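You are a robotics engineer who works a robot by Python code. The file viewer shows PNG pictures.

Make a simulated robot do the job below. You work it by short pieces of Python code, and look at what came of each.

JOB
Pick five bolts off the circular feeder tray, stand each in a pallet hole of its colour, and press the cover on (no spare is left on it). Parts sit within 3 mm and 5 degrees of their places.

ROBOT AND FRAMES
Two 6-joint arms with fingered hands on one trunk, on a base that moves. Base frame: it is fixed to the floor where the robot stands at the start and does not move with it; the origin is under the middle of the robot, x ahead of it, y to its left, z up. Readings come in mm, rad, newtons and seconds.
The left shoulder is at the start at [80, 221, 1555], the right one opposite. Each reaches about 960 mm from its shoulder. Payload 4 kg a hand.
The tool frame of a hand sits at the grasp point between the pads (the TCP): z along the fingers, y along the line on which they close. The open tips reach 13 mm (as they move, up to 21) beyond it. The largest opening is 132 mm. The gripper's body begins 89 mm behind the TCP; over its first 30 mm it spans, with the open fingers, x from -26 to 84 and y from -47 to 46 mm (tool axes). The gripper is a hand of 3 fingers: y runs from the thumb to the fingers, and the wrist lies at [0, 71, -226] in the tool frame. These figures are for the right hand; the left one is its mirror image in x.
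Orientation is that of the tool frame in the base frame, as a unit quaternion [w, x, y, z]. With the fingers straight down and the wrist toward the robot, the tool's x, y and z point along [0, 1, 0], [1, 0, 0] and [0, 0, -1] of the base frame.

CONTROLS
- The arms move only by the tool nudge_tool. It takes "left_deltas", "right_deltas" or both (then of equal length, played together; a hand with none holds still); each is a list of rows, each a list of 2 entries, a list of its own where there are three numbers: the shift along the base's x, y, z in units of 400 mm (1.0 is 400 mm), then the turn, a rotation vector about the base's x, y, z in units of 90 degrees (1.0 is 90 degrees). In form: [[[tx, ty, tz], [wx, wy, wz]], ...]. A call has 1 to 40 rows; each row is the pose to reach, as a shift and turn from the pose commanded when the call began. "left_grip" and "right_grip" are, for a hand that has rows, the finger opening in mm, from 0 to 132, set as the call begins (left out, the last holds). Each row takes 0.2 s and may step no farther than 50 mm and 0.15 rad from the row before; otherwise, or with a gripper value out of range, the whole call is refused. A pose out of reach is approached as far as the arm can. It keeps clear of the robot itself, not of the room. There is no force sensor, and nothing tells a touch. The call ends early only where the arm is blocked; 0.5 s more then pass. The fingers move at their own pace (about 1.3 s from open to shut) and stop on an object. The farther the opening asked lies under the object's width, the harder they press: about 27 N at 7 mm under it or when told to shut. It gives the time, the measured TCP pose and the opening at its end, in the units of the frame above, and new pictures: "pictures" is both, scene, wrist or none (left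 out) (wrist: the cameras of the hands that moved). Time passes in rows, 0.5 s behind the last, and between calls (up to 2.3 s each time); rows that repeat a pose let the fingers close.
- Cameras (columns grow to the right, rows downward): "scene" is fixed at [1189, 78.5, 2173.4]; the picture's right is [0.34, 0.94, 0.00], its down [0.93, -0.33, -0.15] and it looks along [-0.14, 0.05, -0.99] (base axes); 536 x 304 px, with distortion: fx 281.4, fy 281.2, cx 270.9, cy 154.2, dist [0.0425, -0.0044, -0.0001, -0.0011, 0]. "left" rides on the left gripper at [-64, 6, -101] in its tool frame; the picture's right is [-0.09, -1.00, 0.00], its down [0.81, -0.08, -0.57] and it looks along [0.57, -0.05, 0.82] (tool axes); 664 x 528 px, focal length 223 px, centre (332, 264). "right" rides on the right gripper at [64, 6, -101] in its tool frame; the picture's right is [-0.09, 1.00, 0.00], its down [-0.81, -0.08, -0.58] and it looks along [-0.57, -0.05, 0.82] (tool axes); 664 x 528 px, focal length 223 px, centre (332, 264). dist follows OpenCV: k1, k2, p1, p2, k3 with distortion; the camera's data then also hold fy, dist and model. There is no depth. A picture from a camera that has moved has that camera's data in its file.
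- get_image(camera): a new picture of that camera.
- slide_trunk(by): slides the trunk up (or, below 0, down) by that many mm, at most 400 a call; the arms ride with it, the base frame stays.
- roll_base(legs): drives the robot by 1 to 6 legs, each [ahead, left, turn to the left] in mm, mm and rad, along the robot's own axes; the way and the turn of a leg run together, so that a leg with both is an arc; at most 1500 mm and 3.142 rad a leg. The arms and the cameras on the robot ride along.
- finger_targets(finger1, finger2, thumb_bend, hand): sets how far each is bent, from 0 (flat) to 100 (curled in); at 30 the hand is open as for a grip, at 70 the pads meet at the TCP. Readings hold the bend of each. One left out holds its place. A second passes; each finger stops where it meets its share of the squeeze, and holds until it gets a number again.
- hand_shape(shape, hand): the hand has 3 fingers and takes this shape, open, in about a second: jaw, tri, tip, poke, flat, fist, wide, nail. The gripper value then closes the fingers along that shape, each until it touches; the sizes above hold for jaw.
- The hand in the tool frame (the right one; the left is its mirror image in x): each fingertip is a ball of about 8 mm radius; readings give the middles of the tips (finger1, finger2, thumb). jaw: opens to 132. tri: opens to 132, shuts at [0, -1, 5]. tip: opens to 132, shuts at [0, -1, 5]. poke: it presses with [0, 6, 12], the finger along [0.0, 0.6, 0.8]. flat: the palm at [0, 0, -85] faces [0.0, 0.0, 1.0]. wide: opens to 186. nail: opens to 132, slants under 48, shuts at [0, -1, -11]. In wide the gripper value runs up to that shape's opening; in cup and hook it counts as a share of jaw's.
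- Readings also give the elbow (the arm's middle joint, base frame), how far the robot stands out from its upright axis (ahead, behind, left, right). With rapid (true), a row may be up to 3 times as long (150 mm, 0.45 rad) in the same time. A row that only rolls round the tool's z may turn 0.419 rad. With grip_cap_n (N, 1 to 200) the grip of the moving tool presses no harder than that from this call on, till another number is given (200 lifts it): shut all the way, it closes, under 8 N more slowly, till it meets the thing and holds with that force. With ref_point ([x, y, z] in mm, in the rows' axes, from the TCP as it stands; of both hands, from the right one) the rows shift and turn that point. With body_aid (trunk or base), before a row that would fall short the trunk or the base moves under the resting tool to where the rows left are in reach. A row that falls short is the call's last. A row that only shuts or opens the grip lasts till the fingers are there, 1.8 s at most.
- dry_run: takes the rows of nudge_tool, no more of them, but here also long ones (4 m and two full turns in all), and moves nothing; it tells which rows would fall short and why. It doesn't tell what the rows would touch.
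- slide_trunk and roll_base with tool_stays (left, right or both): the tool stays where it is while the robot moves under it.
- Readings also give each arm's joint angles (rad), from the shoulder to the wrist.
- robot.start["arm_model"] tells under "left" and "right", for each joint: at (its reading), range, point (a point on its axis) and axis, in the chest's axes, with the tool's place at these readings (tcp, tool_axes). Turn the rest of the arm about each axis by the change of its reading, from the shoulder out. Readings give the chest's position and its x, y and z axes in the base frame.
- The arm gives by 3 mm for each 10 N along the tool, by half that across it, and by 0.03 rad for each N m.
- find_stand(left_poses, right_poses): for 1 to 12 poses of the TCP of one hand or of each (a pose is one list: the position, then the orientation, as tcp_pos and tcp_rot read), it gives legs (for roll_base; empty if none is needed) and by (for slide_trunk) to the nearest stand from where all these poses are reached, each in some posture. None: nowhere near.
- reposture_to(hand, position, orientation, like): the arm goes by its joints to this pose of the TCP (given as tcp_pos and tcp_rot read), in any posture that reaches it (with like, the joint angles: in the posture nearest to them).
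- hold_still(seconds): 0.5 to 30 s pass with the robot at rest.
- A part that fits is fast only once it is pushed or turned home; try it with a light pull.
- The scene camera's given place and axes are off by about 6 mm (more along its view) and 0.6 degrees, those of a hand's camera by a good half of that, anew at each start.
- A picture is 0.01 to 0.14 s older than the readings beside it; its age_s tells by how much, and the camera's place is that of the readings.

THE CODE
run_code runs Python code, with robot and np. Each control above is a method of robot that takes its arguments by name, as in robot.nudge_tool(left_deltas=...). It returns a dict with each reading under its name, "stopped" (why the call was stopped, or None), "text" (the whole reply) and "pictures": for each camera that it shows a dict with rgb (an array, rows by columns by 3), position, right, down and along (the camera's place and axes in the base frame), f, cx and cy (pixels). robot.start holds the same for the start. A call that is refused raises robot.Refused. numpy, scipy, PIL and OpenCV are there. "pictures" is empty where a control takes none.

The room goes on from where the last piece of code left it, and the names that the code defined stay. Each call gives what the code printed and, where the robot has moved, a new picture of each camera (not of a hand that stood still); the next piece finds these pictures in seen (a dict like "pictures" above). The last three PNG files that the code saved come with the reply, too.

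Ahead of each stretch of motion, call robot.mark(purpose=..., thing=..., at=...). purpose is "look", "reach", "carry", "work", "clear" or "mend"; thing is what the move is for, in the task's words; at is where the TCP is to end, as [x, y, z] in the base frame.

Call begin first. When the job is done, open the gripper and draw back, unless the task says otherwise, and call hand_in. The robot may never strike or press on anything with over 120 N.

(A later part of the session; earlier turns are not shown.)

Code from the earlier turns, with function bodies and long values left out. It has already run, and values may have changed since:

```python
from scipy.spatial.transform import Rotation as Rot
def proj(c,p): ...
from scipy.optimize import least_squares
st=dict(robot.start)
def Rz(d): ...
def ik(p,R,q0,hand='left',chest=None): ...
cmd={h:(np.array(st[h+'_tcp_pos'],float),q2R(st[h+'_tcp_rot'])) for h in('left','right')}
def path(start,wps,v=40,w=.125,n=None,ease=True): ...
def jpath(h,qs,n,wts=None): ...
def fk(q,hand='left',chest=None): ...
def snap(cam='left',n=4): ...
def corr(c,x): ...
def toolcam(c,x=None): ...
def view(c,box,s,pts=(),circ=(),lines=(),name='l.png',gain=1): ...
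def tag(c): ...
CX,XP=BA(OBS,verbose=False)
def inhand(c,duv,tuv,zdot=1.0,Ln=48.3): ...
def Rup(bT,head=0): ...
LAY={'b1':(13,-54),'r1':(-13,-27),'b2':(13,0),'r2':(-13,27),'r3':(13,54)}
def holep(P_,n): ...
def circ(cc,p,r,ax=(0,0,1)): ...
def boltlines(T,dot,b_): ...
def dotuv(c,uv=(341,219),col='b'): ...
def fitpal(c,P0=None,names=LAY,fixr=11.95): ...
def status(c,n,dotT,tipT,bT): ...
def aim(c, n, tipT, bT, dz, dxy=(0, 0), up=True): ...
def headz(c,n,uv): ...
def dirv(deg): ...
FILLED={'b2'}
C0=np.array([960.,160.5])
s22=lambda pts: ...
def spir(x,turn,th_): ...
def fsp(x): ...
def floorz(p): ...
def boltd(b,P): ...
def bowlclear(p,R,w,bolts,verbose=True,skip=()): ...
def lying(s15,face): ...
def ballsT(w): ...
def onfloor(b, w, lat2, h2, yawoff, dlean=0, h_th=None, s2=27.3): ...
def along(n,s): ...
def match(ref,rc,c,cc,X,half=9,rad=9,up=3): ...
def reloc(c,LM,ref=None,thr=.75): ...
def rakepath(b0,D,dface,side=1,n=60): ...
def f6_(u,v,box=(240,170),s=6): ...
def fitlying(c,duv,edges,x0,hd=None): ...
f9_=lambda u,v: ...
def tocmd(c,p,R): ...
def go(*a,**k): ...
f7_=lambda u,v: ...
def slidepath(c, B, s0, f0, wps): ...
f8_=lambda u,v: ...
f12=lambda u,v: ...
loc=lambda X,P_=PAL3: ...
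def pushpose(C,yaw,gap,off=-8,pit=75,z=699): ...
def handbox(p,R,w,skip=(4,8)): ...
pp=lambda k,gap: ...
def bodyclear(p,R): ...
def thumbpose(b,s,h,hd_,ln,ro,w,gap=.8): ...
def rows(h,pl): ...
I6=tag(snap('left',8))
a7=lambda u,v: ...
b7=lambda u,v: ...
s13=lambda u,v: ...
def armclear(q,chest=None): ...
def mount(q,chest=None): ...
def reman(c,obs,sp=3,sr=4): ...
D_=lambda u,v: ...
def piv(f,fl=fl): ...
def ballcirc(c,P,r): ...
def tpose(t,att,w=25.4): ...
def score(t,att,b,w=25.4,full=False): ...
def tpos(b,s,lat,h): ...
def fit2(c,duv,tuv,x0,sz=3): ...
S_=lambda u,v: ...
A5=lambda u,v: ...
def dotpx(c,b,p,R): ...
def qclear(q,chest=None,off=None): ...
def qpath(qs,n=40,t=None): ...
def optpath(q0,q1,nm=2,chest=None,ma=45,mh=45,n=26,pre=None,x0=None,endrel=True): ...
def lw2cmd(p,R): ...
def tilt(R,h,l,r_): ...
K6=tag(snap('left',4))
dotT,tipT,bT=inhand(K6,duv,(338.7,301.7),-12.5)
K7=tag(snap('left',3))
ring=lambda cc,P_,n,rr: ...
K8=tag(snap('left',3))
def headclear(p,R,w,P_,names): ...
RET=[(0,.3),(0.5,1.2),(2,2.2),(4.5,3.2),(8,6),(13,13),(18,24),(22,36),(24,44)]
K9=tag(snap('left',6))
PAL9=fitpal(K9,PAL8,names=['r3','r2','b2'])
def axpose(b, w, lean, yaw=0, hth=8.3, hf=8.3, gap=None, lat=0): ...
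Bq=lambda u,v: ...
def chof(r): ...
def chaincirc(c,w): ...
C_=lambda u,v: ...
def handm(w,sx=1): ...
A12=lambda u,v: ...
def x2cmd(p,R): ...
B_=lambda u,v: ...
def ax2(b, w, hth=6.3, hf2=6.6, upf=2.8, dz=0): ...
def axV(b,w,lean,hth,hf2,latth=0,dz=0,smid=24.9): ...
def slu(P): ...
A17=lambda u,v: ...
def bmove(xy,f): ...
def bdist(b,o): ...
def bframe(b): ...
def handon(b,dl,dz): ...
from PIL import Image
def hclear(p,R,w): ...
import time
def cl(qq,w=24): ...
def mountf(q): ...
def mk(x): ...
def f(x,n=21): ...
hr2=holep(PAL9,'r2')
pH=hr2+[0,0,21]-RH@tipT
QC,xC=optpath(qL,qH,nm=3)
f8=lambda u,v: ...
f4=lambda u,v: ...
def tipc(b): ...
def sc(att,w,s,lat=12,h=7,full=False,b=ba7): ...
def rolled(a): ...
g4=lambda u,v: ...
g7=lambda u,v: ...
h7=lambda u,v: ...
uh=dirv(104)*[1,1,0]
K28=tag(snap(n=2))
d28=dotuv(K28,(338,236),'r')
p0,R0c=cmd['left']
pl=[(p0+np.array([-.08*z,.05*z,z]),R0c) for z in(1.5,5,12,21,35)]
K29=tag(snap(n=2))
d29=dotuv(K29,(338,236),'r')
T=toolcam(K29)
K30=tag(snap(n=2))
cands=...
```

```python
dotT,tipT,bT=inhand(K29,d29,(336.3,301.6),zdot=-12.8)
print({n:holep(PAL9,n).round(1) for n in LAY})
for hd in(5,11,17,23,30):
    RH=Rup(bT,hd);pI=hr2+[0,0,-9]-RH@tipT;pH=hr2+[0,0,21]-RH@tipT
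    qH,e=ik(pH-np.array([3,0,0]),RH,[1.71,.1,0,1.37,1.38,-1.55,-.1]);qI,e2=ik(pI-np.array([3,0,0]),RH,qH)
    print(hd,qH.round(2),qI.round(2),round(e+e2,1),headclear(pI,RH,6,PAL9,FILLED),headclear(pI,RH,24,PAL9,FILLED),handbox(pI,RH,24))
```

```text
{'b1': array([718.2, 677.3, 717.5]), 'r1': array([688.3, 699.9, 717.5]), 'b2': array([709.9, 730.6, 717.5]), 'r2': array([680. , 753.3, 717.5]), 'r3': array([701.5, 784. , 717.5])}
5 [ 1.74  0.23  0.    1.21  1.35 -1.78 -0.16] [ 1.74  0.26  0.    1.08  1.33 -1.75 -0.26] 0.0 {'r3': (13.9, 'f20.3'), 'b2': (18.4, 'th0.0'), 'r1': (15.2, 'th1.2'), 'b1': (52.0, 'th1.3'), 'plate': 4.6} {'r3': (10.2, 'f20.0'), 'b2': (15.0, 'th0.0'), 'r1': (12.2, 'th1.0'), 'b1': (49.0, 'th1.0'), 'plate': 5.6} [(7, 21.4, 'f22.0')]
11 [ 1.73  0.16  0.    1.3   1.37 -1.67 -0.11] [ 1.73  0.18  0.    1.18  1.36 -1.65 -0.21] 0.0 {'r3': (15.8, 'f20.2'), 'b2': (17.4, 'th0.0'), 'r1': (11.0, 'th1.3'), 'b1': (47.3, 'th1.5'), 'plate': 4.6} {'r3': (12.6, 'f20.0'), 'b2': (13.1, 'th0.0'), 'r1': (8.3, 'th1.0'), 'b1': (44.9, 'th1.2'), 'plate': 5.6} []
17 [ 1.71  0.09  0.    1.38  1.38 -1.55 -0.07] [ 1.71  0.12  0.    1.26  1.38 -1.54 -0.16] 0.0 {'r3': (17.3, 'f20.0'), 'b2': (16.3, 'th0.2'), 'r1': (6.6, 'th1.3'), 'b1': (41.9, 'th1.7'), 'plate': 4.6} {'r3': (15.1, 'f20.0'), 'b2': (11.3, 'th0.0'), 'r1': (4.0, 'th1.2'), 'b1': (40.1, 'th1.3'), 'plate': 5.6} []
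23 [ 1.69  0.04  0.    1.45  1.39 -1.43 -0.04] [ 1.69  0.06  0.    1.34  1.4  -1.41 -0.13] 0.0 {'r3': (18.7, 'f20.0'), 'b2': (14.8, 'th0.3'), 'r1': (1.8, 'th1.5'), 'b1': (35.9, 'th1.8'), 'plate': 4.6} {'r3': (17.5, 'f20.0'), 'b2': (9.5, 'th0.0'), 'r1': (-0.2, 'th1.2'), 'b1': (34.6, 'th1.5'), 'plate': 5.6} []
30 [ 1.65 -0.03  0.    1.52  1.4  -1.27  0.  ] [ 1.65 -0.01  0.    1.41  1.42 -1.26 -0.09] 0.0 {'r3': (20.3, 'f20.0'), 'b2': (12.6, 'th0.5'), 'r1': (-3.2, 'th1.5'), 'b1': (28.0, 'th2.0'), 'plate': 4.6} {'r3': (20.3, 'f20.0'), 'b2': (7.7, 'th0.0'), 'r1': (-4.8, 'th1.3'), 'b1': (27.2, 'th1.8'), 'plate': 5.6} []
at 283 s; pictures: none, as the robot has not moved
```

```python
q=np.array(st['left_joint angles']);FKO=cmd['left'][0]+[-2,-1.5,1]-fk(q)[0];print(FKO)
RH=Rup(bT,10);pH=hr2+[0,0,23]-RH@tipT
offH=np.array([3,0,0.])
qH,e=ik(pH-offH,RH,[1.71,.1,0,1.37,1.38,-1.55,-.1])
t0=time.time();QC,xC=optpath(q,qH,nm=3,x0=xC);print(time.time()-t0)
for qq in qpath(QC,21):
    a,ia,h,ih,p,R=qclear(qq);print(qq.round(2),p.round(0),'bolt',(R@bT).round(2),round(a),ia,round(h),ih,min(mount(qq)),min(armclear(qq)),{k:round(float(v)) for k,v in bowlclear(p,R,6,{},verbose=False).items() if v<40 and np.linalg.norm(p[:2]-C0)<170})
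```

```text
[ 6.11 -2.94 -1.39]
26.848937511444092
[ 0.29  1.15  0.    0.81 -0.25 -1.46 -2.69] [1002.  213.  991.] bolt [ 0.3  -0.94 -0.17] 20 2 30 19 47 41 {'floor': 31, 'trk0': 37, 'trk1': 19}
[ 0.37  1.12  0.    0.96 -0.12 -1.58 -2.57] [ 994.  234. 1023.] bolt [ 0.44 -0.9  -0.01] 37 2 36 20 76 55 {'trk1': 35, 'wall': 35}
[ 0.45  1.09  0.    1.09  0.01 -1.7  -2.44] [ 981.  257. 1051.] bolt [ 0.56 -0.82  0.12] 60 2 45 20 109 75 {}
[ 0.54  1.05  0.    1.21  0.13 -1.8  -2.31] [ 966.  283. 1072.] bolt [ 0.65 -0.72  0.22] 85 2 46 20 145 97 {}
[ 0.63  1.01  0.    1.3   0.26 -1.87 -2.18] [ 951.  312. 1085.] bolt [ 0.74 -0.61  0.29] 106 19 42 20 182 122 {}
[ 0.72  0.96  0.    1.37  0.38 -1.9  -2.05] [ 940.  342. 1090.] bolt [ 0.81 -0.48  0.34] 117 19 48 20 222 146 {}
[ 0.81  0.9   0.    1.41  0.5  -1.91 -1.92] [ 930.  375. 1088.] bolt [ 0.88 -0.32  0.36] 129 0 63 20 262 170 {}
[ 0.91  0.83  0.    1.45  0.63 -1.92 -1.78] [ 914.  411. 1080.] bolt [ 0.93 -0.16  0.34] 99 5 71 19 298 192 {}
[ 1.01  0.76  0.    1.48  0.76 -1.93 -1.64] [ 896.  448. 1069.] bolt [0.96 0.02 0.28] 72 5 69 19 333 208 {}
[ 1.1   0.68  0.    1.5   0.87 -1.93 -1.5 ] [ 877.  486. 1057.] bolt [0.97 0.18 0.19] 66 5 41 5 363 221 {}
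[ 1.19  0.62  0.    1.51  0.96 -1.93 -1.36] [ 860.  522. 1046.] bolt [0.95 0.31 0.07] 78 5 52 5 387 231 {}
[ 1.27  0.57  0.    1.5   1.03 -1.93 -1.24] [ 845.  559. 1032.] bolt [ 0.9   0.43 -0.06] 84 0 51 5 406 240 {}
[ 1.35  0.53  0.    1.48  1.09 -1.93 -1.12] [ 830.  597. 1016.] bolt [ 0.83  0.52 -0.2 ] 95 0 54 11 423 247 {}
[ 1.42  0.49  0.    1.45  1.14 -1.92 -1.  ] [814. 634. 995.] bolt [ 0.74  0.57 -0.35] 100 10 43 11 437 253 {}
[ 1.49  0.45  0.    1.41  1.19 -1.91 -0.89] [797. 665. 972.] bolt [ 0.64  0.58 -0.49] 93 10 52 10 449 256 {}
[ 1.54  0.41  0.    1.39  1.23 -1.9  -0.77] [779. 690. 944.] bolt [ 0.54  0.56 -0.63] 89 10 45 10 458 259 {}
[ 1.59  0.37  0.    1.37  1.26 -1.88 -0.64] [762. 710. 915.] bolt [ 0.42  0.51 -0.75] 89 10 44 10 464 260 {}
[ 1.63  0.32  0.    1.35  1.3  -1.85 -0.51] [746. 728. 883.] bolt [ 0.3   0.42 -0.86] 93 10 49 10 469 260 {}
[ 1.67  0.27  0.    1.33  1.32 -1.8  -0.38] [728. 742. 848.] bolt [ 0.19  0.31 -0.93] 95 7 52 10 473 260 {}
[ 1.71  0.22  0.    1.31  1.35 -1.75 -0.25] [711. 752. 810.] bolt [ 0.09  0.16 -0.98] 77 7 54 10 475 259 {}
[ 1.73  0.17  0.    1.29  1.37 -1.69 -0.11] [693. 754. 770.] bolt [ 0.  0. -1.] 58 4 17 8 475 258 {}
at 283 s; pictures: none, as the robot has not moved
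```

```python
N=30
plq,Qc=jpath('left',QC,N)
pf,Rf,_=fk(q);o0=cmd['left'][0]-pf;dR0=Rot.from_matrix(cmd['left'][1]@Rf.T).as_rotvec()
plC=[]
for i,(p,R) in enumerate(plq):
    s=(i+1)/N;plC.append((p+o0*(1-s)+offH*s,Rot.from_rotvec(dR0*(1-s)).as_matrix()@R))
prev=cmd['left'];mx=[0,0]
for p,R in plC:
    mx=[max(mx[0],np.linalg.norm(p-prev[0])),max(mx[1],Rot.from_matrix(R@prev[1].T).magnitude())];prev=(p,R)
print(mx,plC[0][0]-cmd['left'][0],plC[-1][0],pH)
print(robot.dry_run(left_deltas=rows('left',plC))['text'][:500])
```

```text
left step load 0.9997142744615662
[np.float64(31.46679783815396), 0.14496831825982714] [-1.87  5.55  9.65] [689.59 757.35 771.21] [689.59 757.35 771.21]
every row is in reach
left fingertips at the last pose, as now bent (base frame): [[678.0, 767.0, 785.0], [673.0, 764.0, 761.0], [678.0, 744.0, 771.0]]
at 283 s; pictures: scene
```

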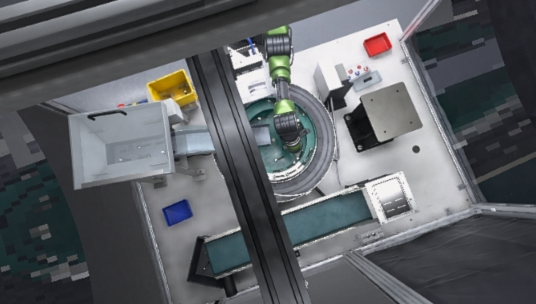

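```python
robot.mark(purpose='carry',thing='red bolt',at=[float(x) for x in pH])
r=go(pl=plC,pictures='none')
M1=tag(snap(n=3))
Image.fromarray(M1['rgb']).resize((1328,1056),Image.LANCZOS).save('a.png')
view(M1,(270,200,410,370),6,name='b.png',gain=1.2);
```

```text
t 290.3 stopped None chest [115.5, 233.7, 1251.0] [110.4, 234.8, -0.544]
left [688.6 758.2 768.1] err [-1.   0.9 -3.1] rot err deg [0.13 0.21 0.19] w 4.5 q [1.735, 0.164, 0.0, 1.299, 1.363, -1.689, -0.113] tips [[-12.0, 12.1, -10.7], [11.9, 5.0, -11.7], [0.1, -11.7, -12.2]]
at 290 s; pictures: scene, left, a.png, b.png
```

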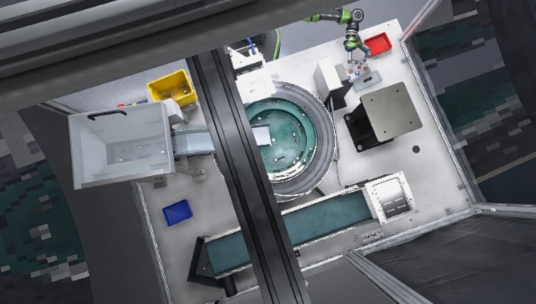

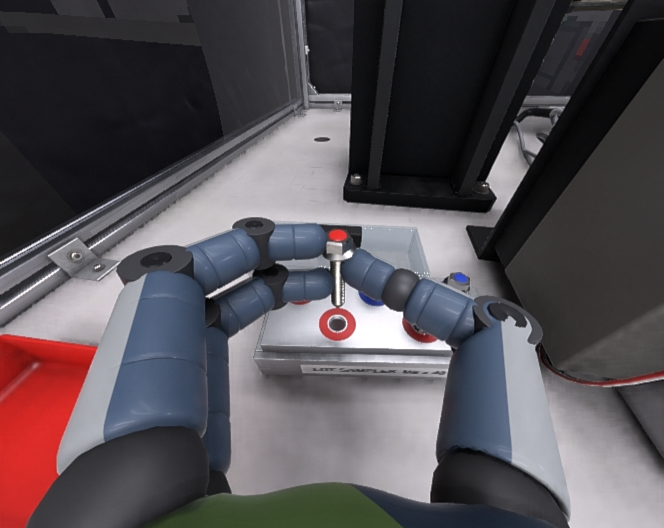

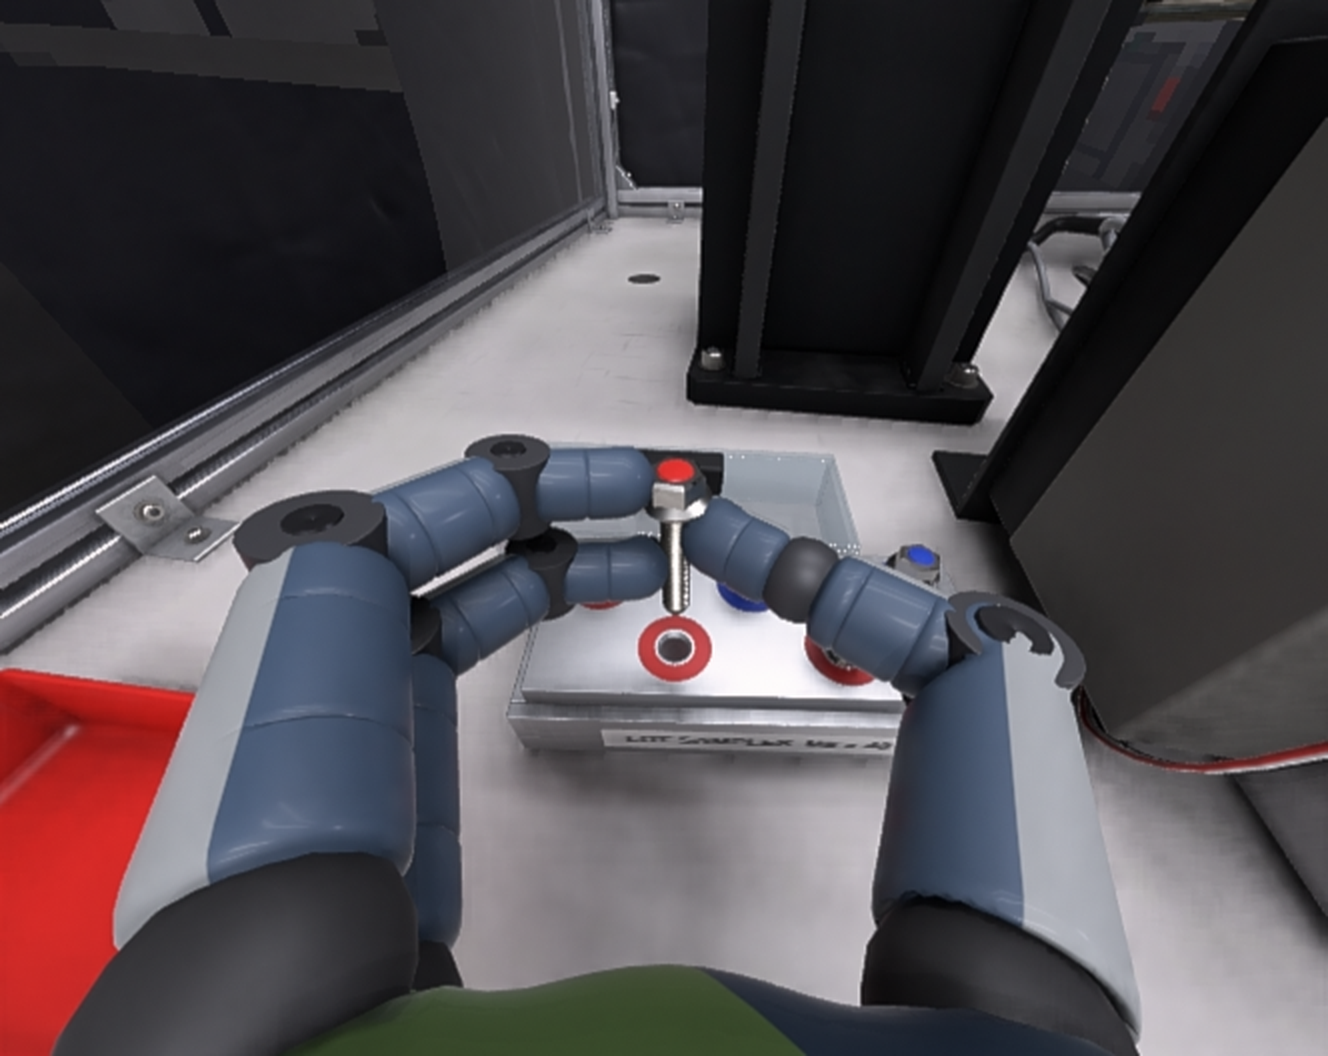

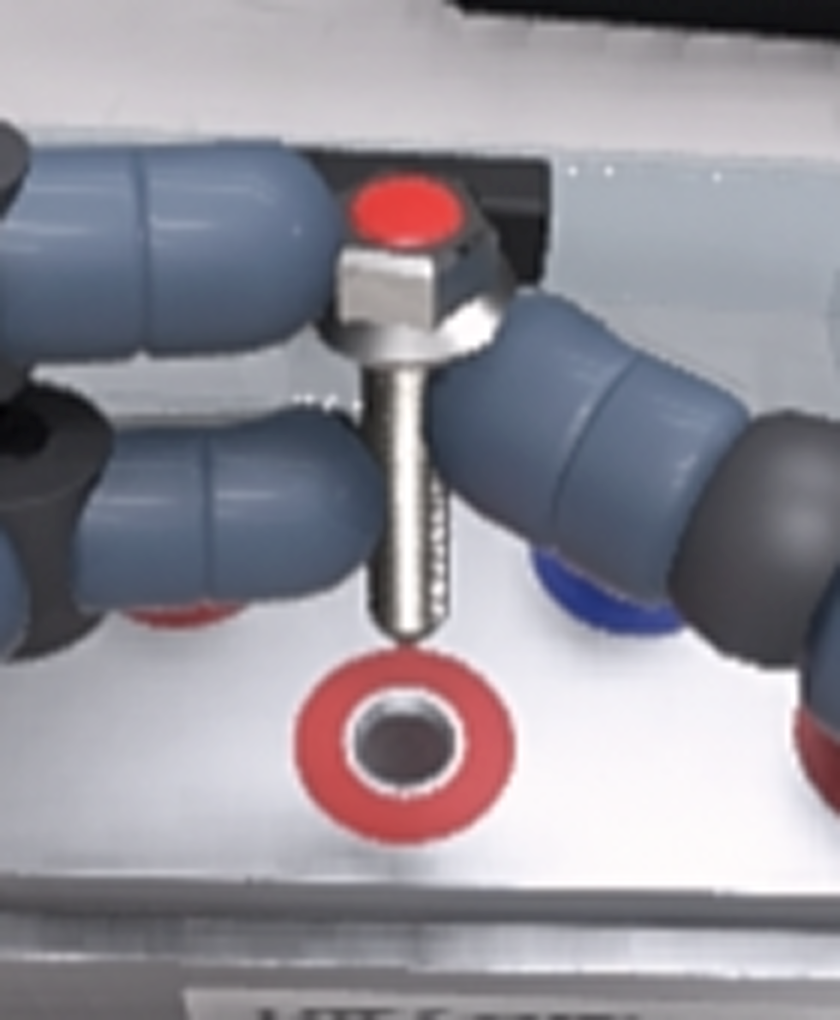

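```python
Pm=fitpal(M1,PAL9,['r2','r1','b2','r3'])
dM=dotuv(M1,(338,235),'r');tM=(270+408.5/6-.5,200+642.5/6-.5-4.7);print(dM,tM)
dotT,tipT,bT=inhand(M1,dM,tM,zdot=-12.8);print(dotT,tipT,bT)
status(M1,'r2',dotT,tipT,bT);print(M1['pw'],M1['tcp'])
view(M1,(240,200,480,380),5,lines=[circ(M1['cc'],holep(Pm,n),11.95,np.array([0,0,1.])) for n in LAY]+boltlines(toolcam(M1),dotT,bT),name='b.png');
```

```text
pallet [694.64 728.69 717.98   8.77  11.96   1.51  -2.5 ] n {'r2': 69, 'r1': 31, 'b2': 24, 'r3': 11} rms 0.27
(np.float64(337.34443943346093), np.float64(234.85935252675452)) (337.5833333333333, 301.8833333333333)
[-16.28  -0.69 -12.8 ] [31.17 -6.28 -5.69] [ 0.98 -0.12  0.15]
tip-hole [ 0.9  -0.19 21.83] axis [-0.01 -0.01 -1.  ] tilt deg 0.7
[688.5  757.91 770.18] [688.3  757.79 769.94]
at 290 s; pictures: b.png
```

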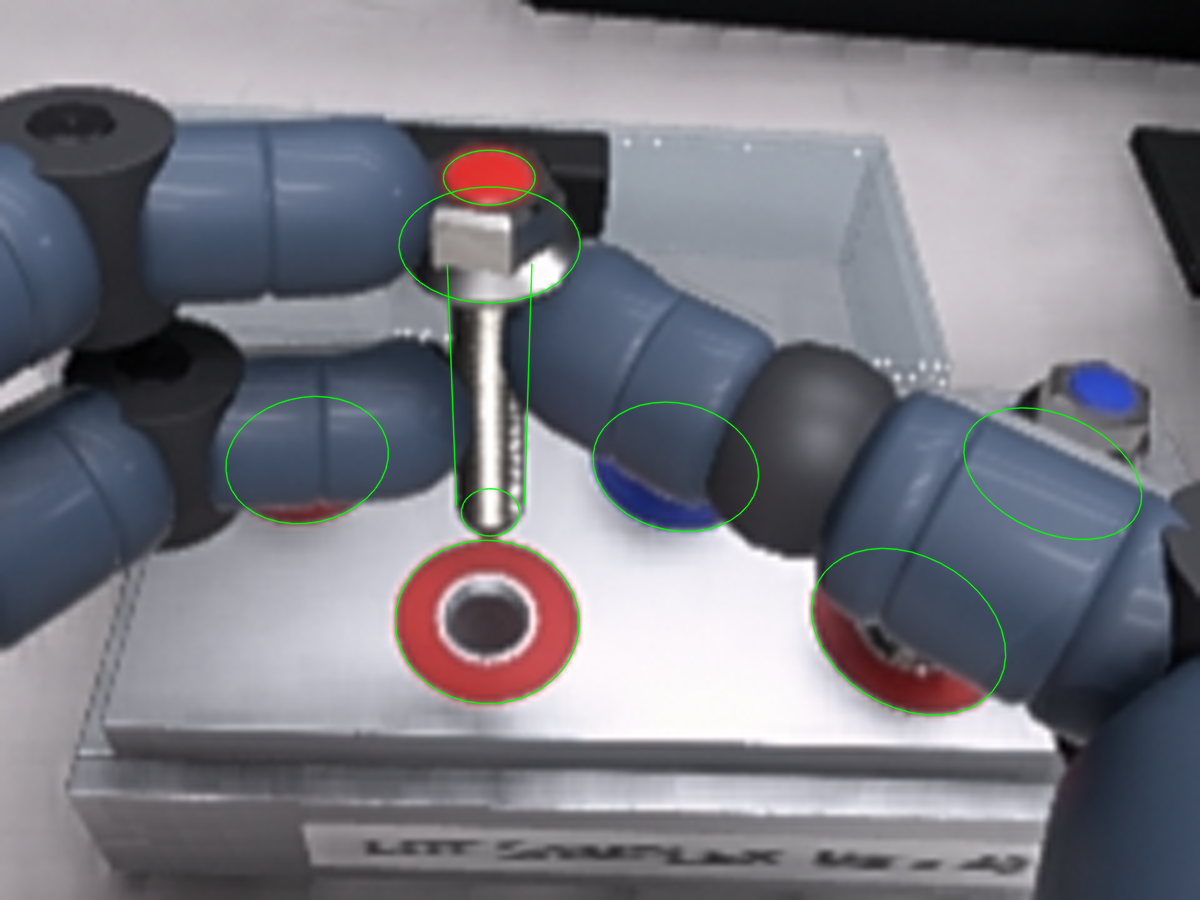

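```python
pt,Rt=aim(M1,'r2',tipT,bT,3)
pl=path(cmd['left'],[(pt,Rt)],n=4)
r=go(pl=pl,pictures='none')
M2=tag(snap(n=3))
Pm2=fitpal(M2,Pm,['r2','r1','b2','r3'])
view(M2,(290,215,390,345),8,name='a.png',gain=1.1)
view(M2,(240,200,480,380),5,lines=[circ(M2['cc'],holep(Pm2,n),11.95,np.array([0,0,1.])) for n in LAY]+boltlines(toolcam(M2),dotT,bT),name='b.png');
print(dotuv(M2,(338,235),'r'));status(M2,'r2',dotT,tipT,bT)
```

```text
t 291.6 stopped None chest [115.5, 233.7, 1251.0] [110.4, 234.8, -0.544]
left [688.  757.5 751.1] err [-0.4  0.2 -1.4] rot err deg [0.05 0.21 0.13] w 5.1 q [1.738, 0.175, 0.0, 1.229, 1.36, -1.679, -0.182] tips [[-11.3, 12.6, -10.4], [11.9, 5.0, -11.7], [0.1, -11.7, -12.2]]
pallet [695.   728.97 717.     8.84  11.95  -0.13  -1.09] n {'r2': 51, 'r1': 0, 'b2': 0, 'r3': 3} rms 0.06
(np.float64(337.33478826862705), np.float64(234.48954743854821))
tip-hole [-0.19 -0.91  5.29] axis [-0. -0. -1.] tilt deg 0.2
at 292 s; pictures: scene, left, a.png, b.png
```

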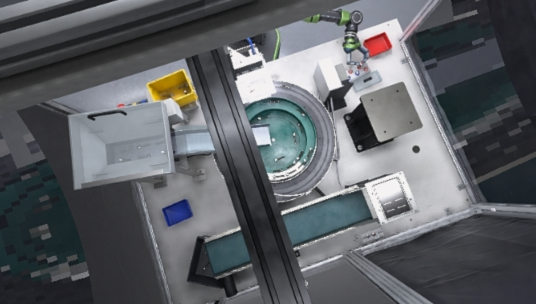

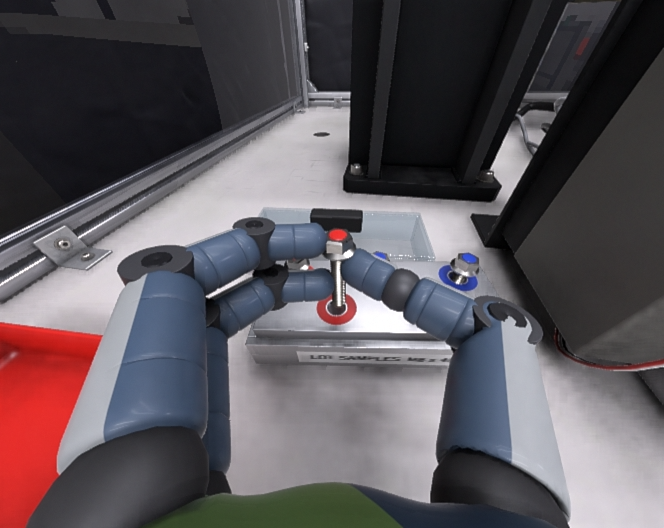

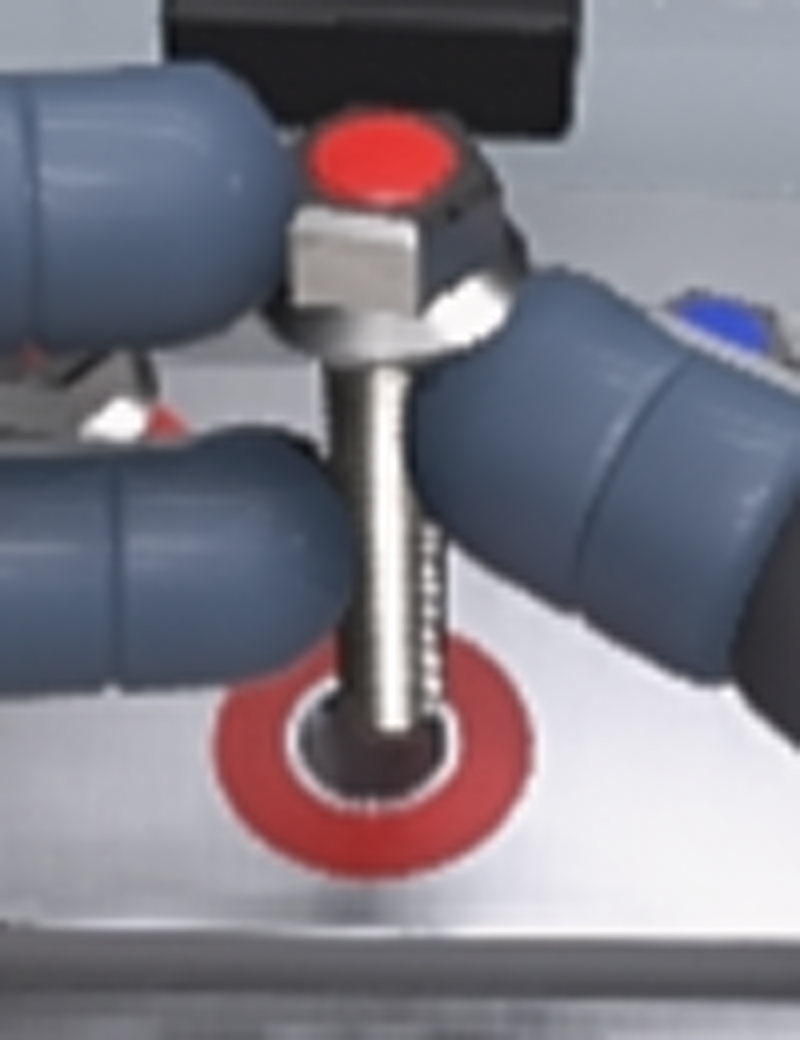

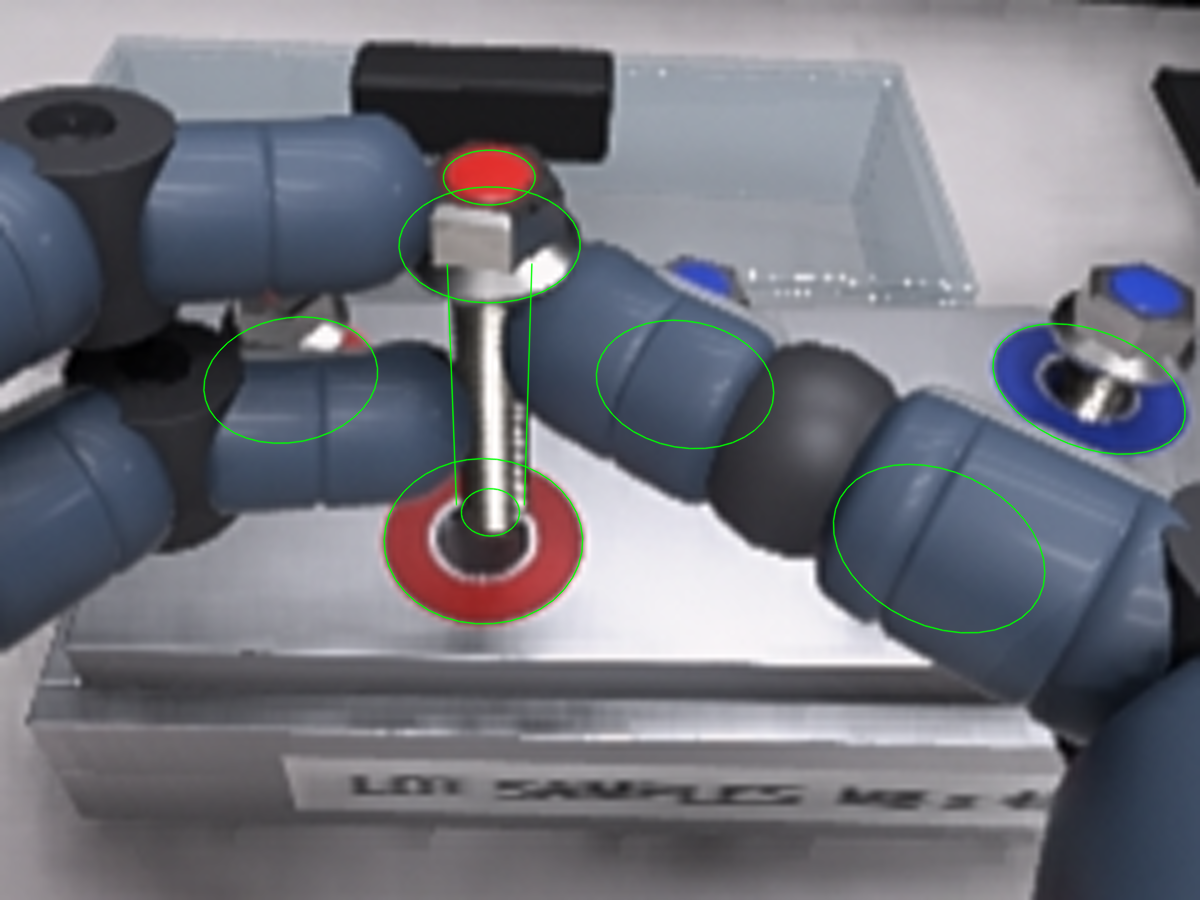

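```python
Pm2=fitpal(M2,Pm,['r2','b1'])
dotT,tipT,bT=inhand(M2,dotuv(M2,(338,235),'r'),(338.7,302.3),zdot=-12.8)
status(M2,'r2',dotT,tipT,bT)
pt,Rt=aim(M2,'r2',tipT,bT,2,up=False);print(pt-cmd['left'][0])
pl=[((pt+cmd['left'][0])/2+(pt-cmd['left'][0])*[.4,.4,0],Rt),(pt,Rt)]+[(pt-[0,0,z],Rt) for z in(2,5,8,11)]
r=go(pl=pl,pictures='none')
M3=tag(snap(n=3))
Pm3=fitpal(M3,Pm2,['r2','b1'])
view(M3,(290,215,390,345),8,name='a.png',gain=1.1)
print(dotuv(M3,(338,235),'r'));status(M3,'r2',dotT,tipT,bT)
```

```text
pallet [694.87 728.95 717.14   8.71  11.95   0.06  -1.13] n {'r2': 51, 'b1': 44} rms 0.17
tip-hole [-0.42 -1.62  5.34] axis [-0.01 -0.02 -1.  ] tilt deg 1.2
[ 0.42  1.62 -3.34]
t 293.2 stopped None chest [115.5, 233.8, 1251.0] [110.4, 234.8, -0.544]
left [688.6 759.7 737.1] err [-0.2  0.8 -1.1] rot err deg [0.05 0.21 0.13] w 5.1 q [1.737, 0.194, 0.0, 1.159, 1.356, -1.669, -0.23] tips [[-11.3, 12.6, -10.4], [11.9, 5.0, -11.7], [0.1, -11.7, -12.2]]
pallet [694.19 729.56 717.03   8.75  11.98  -0.56   0.45] n {'r2': 26, 'b1': 44} rms 0.1
(np.float64(337.4581682356207), np.float64(234.511584180905))
tip-hole [ 0.1  -0.27 -8.98] axis [-0.01 -0.02 -1.  ] tilt deg 1.3
at 293 s; pictures: scene, left, a.png
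```

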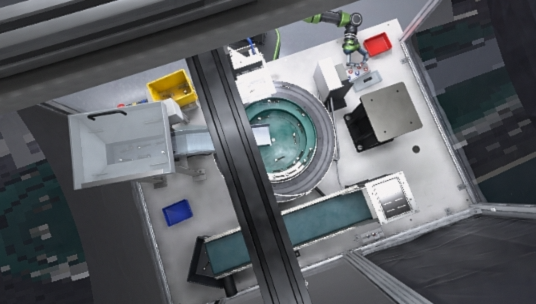

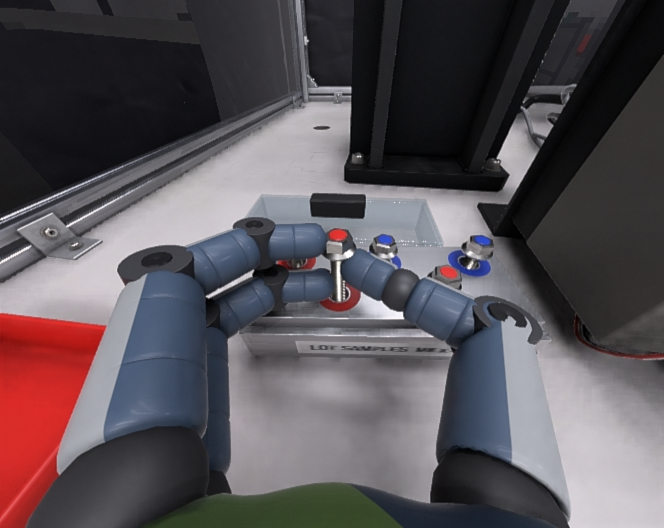

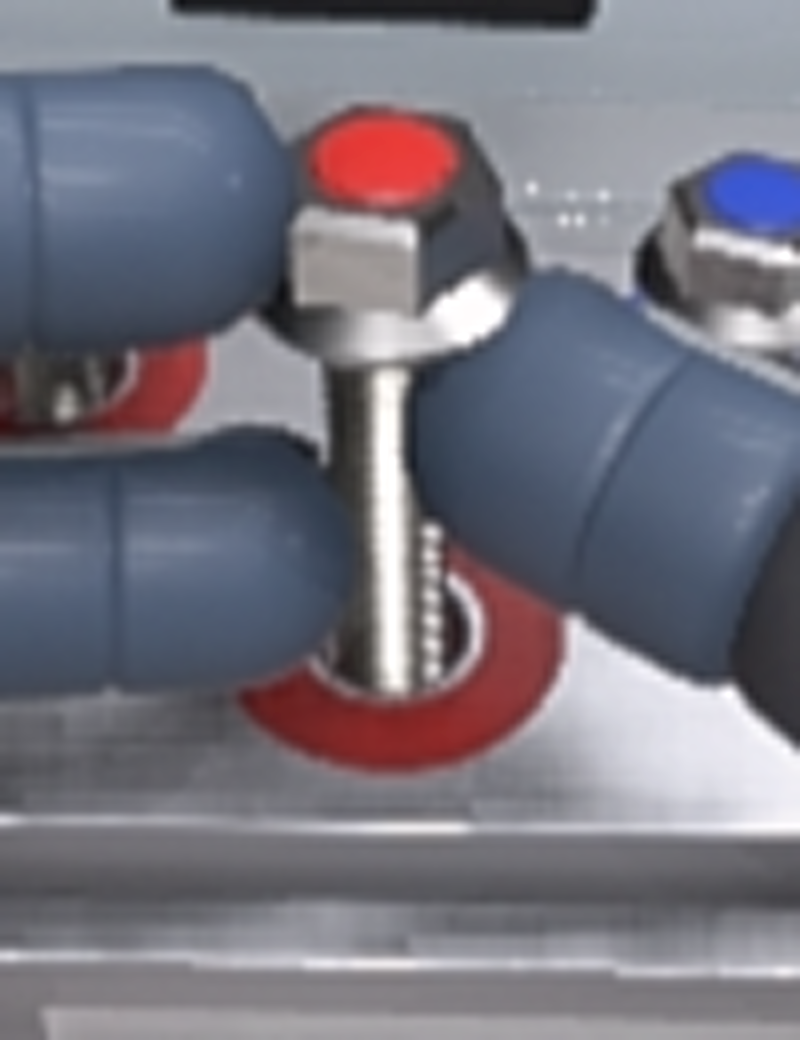

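```python
p0,R0c=cmd['left'];back=-dirv(10)*[1,1,0]
print(RET)
pl=[(p0+back*a+[0,0,z],R0c) for a,z in RET]
for p,R in pl[::2]: print(headclear(p-p0+M3['pw'],M3['Rw'],24,Pm3,FILLED))
print(robot.dry_run(left_deltas=rows('left',pl))['text'][:60])
robot.mark(purpose='clear',thing='red bolt',at=[float(x) for x in pl[-1][0]])
r=go(pl=pl,left_grip=24,pictures='none')
M4=tag(snap(n=4))
Image.fromarray(M4['rgb']).resize((1328,1056),Image.LANCZOS).save('a.png')
```

```text
[(0, 0.3), (0.5, 1.2), (2, 2.2), (4.5, 3.2), (8, 6), (13, 13), (18, 24), (22, 36), (24, 44)]
{'r3': (11.5, 'f20.0'), 'b2': (12.8, 'th0.0'), 'r1': (8.7, 'th1.0'), 'b1': (45.3, 'th1.2'), 'plate': 5.6}
{'r3': (13.7, 'f20.0'), 'b2': (15.0, 'th0.0'), 'r1': (10.5, 'th1.0'), 'b1': (47.1, 'th1.2'), 'plate': 7.5}
{'r3': (20.4, 'f20.0'), 'b2': (21.5, 'th0.0'), 'r1': (15.9, 'th1.0'), 'b1': (52.1, 'th1.0'), 'plate': 11.3}
{'r3': (35.1, 'f20.0'), 'b2': (38.3, 'th0.0'), 'r1': (31.9, 'th0.7'), 'b1': (64.1, 'th0.8'), 'plate': 29.3}
{'r3': (51.4, 'f20.0'), 'b2': (55.9, 'th0.0'), 'r1': (49.7, 'th0.5'), 'b1': (77.4, 'th0.7'), 'plate': 49.3}
every row is in reach
left fingertips at the last pose, as n
t 296.3 stopped None chest [115.3, 233.5, 1251.0] [110.4, 234.8, -0.544]
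left [662.7 756.  781.7] err [-2.5  1.2 -0.5] rot err deg [-0.03  0.29  0.23] w 24.5 q [1.787, 0.126, 0.0, 1.382, 1.367, -1.749, -0.087] tips [[-11.6, 20.3, -10.9], [12.4, 19.2, -10.2], [0.0, -21.5, -12.1]]
at 296 s; pictures: scene, left, a.png
```

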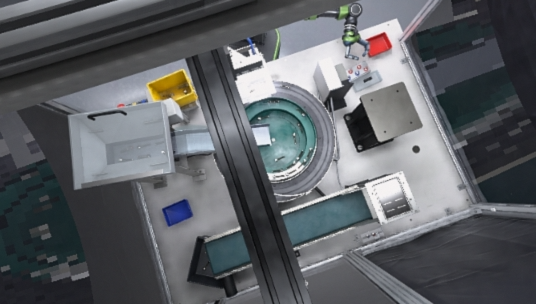

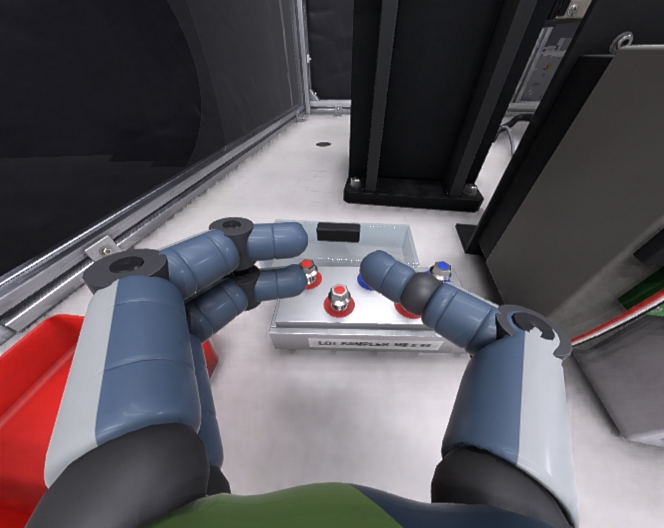

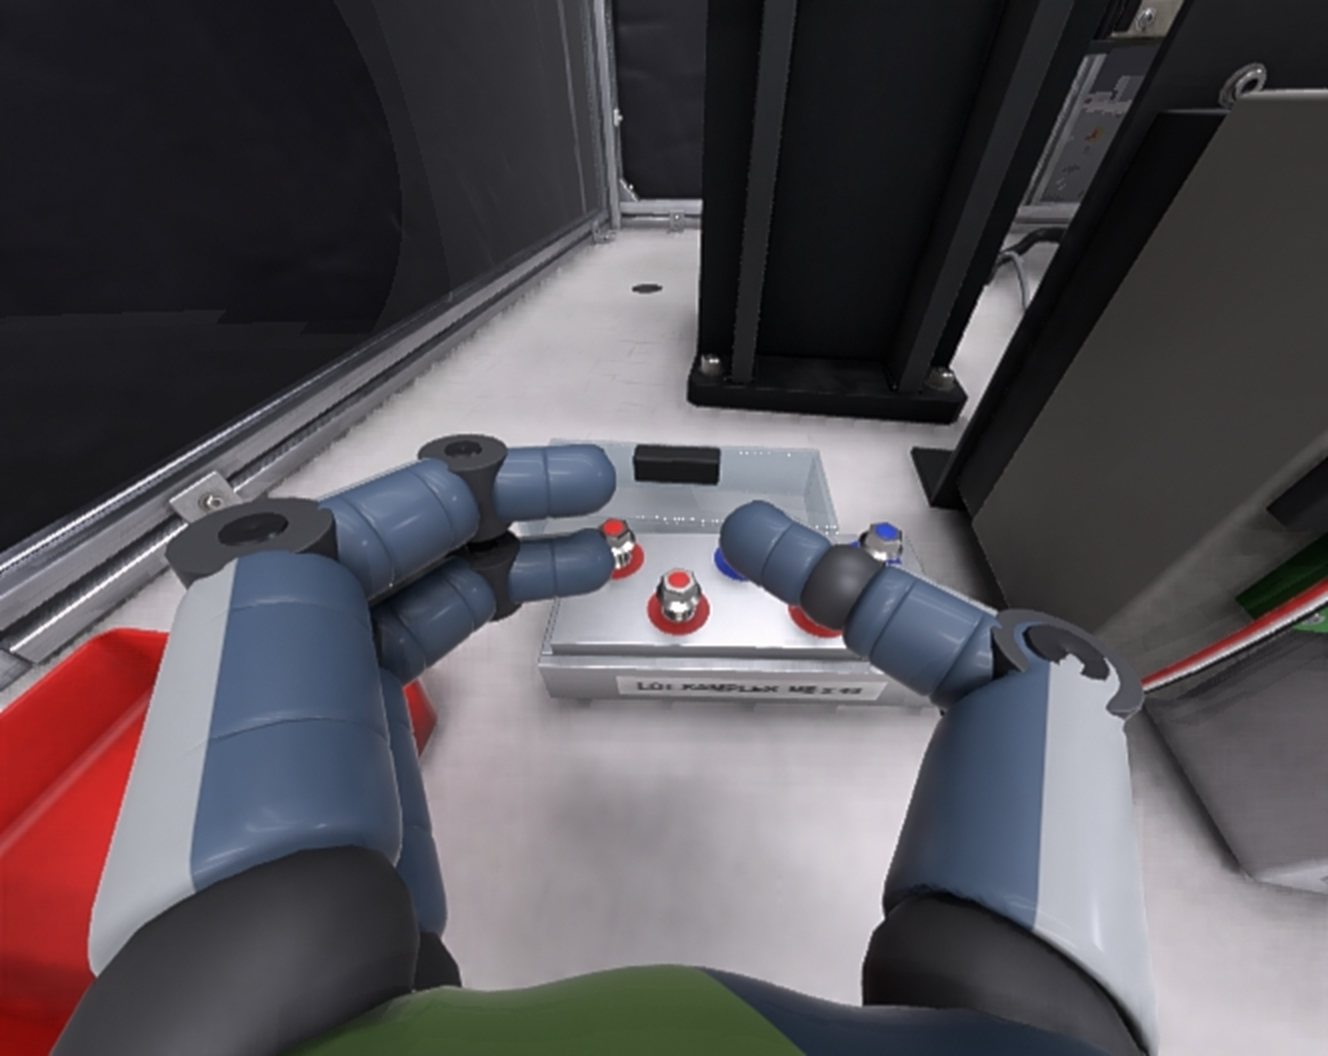

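```python
FILLED.add('r2')
Pm4=fitpal(M4,Pm3,['r2','r1','b2','r3','b1'])
print(headz(M4,'r2',(339,289)),headz(M4,'r3',(306,263)),headz(M4,'b1',(442,265)))
for c in(K6,K7,K8,K9,I6):
    print(c['tcp'].round(0),c.get('pal'))
view(M4,(240,205,480,365),5,name='a.png',gain=1)
view(M3,(225,180,465,280),6,name='b.png',gain=1)
view(K9,(230,170,510,380),4,name='c.png',gain=1);
```

```text
pallet [694.82 728.73 716.97   8.86  11.95   0.45  -3.75] n {'r2': 47, 'r1': 25, 'b2': 25, 'r3': 28, 'b1': 4} rms 0.1
[ 0.  -0.2 17.4] [ 0.2 -0.5 17.8] [-0.2 -0.5 17.5]
[708. 792. 768.] [694.45 728.36 716.25   8.83  11.95]
[710. 790. 750.] [695.06 730.03 716.58   8.76  11.96]
[710. 790. 738.] [695.85 728.23 716.86   8.86  11.98]
[687. 784. 782.] [697.02 728.63 717.54   8.87  11.95]
[645. 708. 829.] [699.37 731.69 718.32   8.99  11.92]
at 296 s; pictures: a.png, b.png, c.png
```

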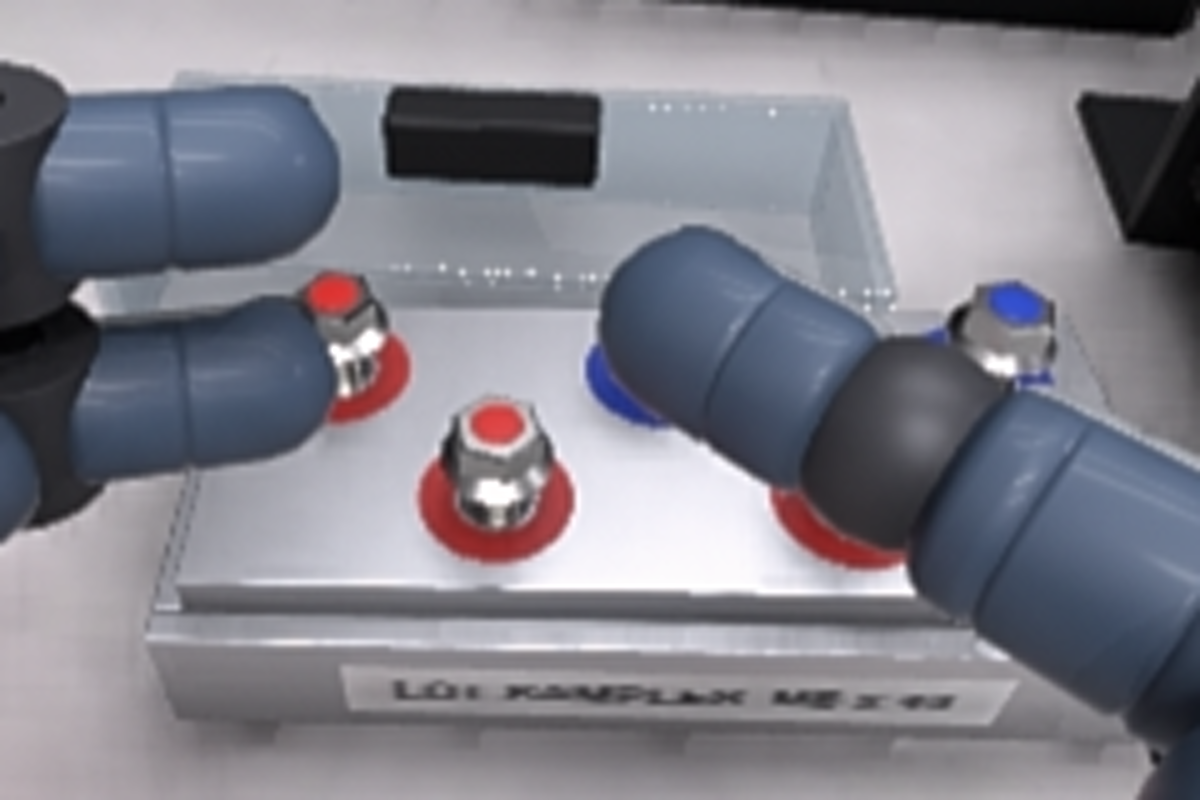

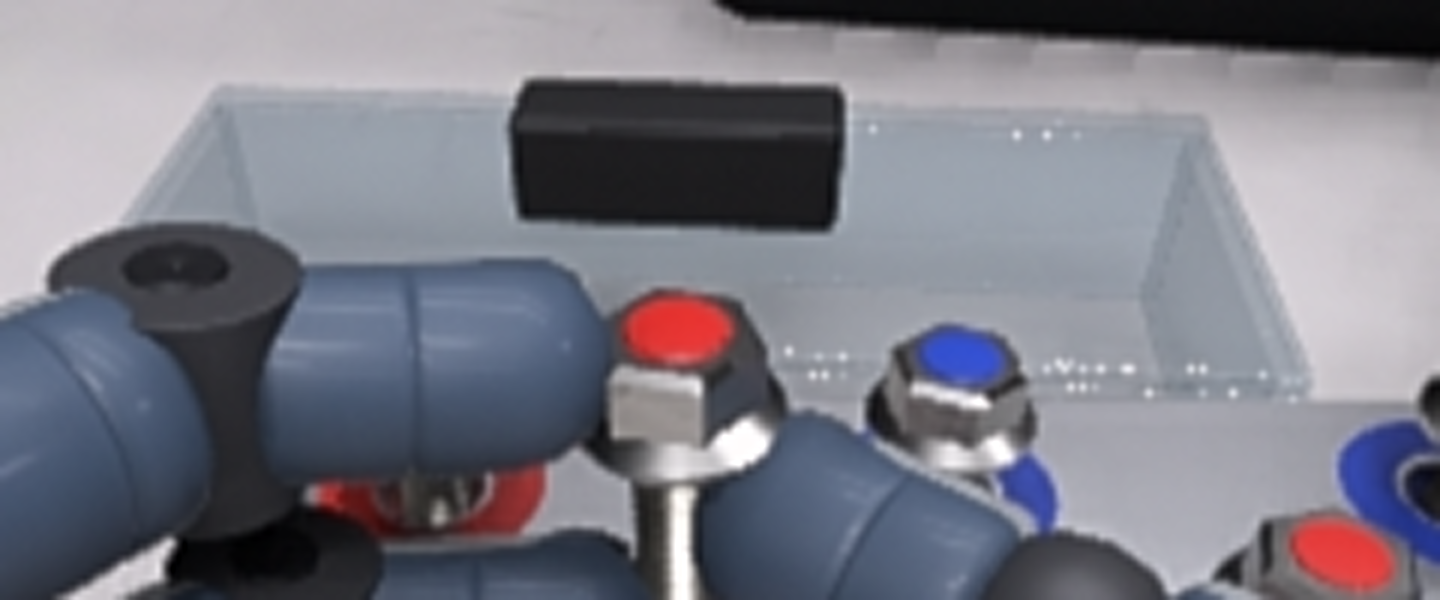

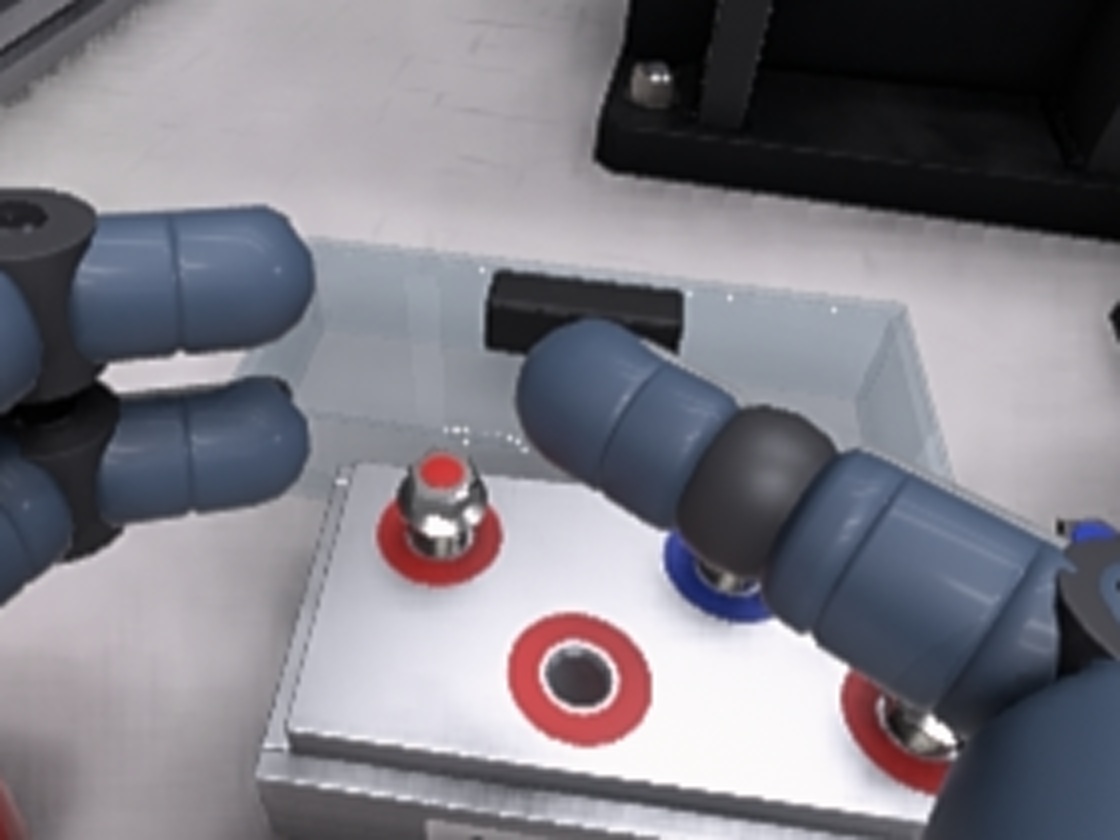

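```python
def topal(c,Pref):
    P_=c['pal'];Rr=Rz(Pref[3]-P_[3]);e=dict(c['cc']);e['position']=Pref[:3]+Rr@(c['cc']['position']-P_[:3])
    for k in('right','down','along'): e[k]=Rr@c['cc'][k]
    return e
# cover frame: a along +x (short), b along +y (long)
OB=[(M3,(225,180),6,{('c',1,1,0):(217,88),('c',1,-1,0):(1207,117),('c',-1,-1,0):(1310,383),('h',1,1,1):(524,80),('h',1,-1,1):(842,87),('h',-1,1,1):(511,122),('h',-1,-1,1):(845,128),('h',-1,1,0):(519,218),('h',-1,-1,0):(836,231),('i',1,-1,0):(1141,291)}),
(M4,(240,205),5,{('c',1,1,0):(177,71),('c',1,-1,0):(847,99),('c',-1,-1,0):(895,295),('h',1,1,1):(394,87),('h',1,-1,1):(600,94),('h',-1,1,1):(384,121),('h',-1,-1,1):(601,129),('h',-1,1,0):(388,177),('h',-1,-1,0):(596,187),('i',1,-1,0):(810,216)}),
(K9,(230,170),4,{('c',1,-1,0):(905,303),('h',1,1,1):(495,270),('h',1,-1,1):(684,291),('h',-1,1,1):(486,305),('h',-1,-1,1):(683,327),('h',-1,1,0):(487,349),('i',1,-1,0):(857,412)})]
def cpt(x,k):
    cx,cy,yaw,zt,W,L,hw,hl,hh,H=x
    if k[0]=='c': v=[k[1]*W/2,k[2]*L/2,0]
    elif k[0]=='i': v=[k[1]*(W/2-2.5),k[2]*(L/2-2.5),-H]
    else: v=[k[1]*hw/2,k[2]*hl/2,k[3]*hh]
    return np.array([cx,cy,zt])+Rz(yaw)@np.array(v)
def f(x): return np.concatenate([proj(topal(c,Pm4),cpt(x,k))[0]-f6_(*uv,bx,s) for c,bx,s,D in OB for k,uv in D.items()])
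s=least_squares(f,[772,757,3,713,67,156,12,48,16,30],loss='soft_l1');CV=s.x;print(CV.round(1),np.std(s.fun).round(2),np.abs(s.fun).max())
print(np.sqrt(np.diag(np.linalg.inv(s.jac.T@s.jac))).round(2)*.4)
def boxl(cc,c,yaw,W,L,z0,z1):
    P=[np.array([c[0],c[1],0])+Rz(yaw)@[a*W/2,b*L/2,0] for a,b in((1,1),(1,-1),(-1,-1),(-1,1),(1,1))]
    return [proj(cc,[p+[0,0,z] for p in P]) for z in(z0,z1)]+[proj(cc,[p+[0,0,z0],p+[0,0,z1]]) for p in P[:4]]
def coverl(cc,x): return boxl(cc,x[:2],x[2],x[4],x[5],x[3]-x[9],x[3])+boxl(cc,x[:2],x[2],x[6],x[7],x[3],x[3]+x[8])
cc=topal(M4,Pm4)
view(M4,(240,205,480,365),5,lines=coverl(cc,CV)+boxl(cc,Pm4[:2],Pm4[3],58,148,Pm4[2]-8,Pm4[2])+boxl(cc,Pm4[:2],Pm4[3],68,158,683,Pm4[2]-8),name='a.png');
```

```text
[761.3 768.    4.8 715.5  63.1 154.1  11.5  42.8  15.1  31.6] 0.58 2.713089721580218
[0.82 0.15 0.15 0.6  0.62 0.8  0.38 0.28 0.23 0.54]
at 296 s; pictures: a.png
```

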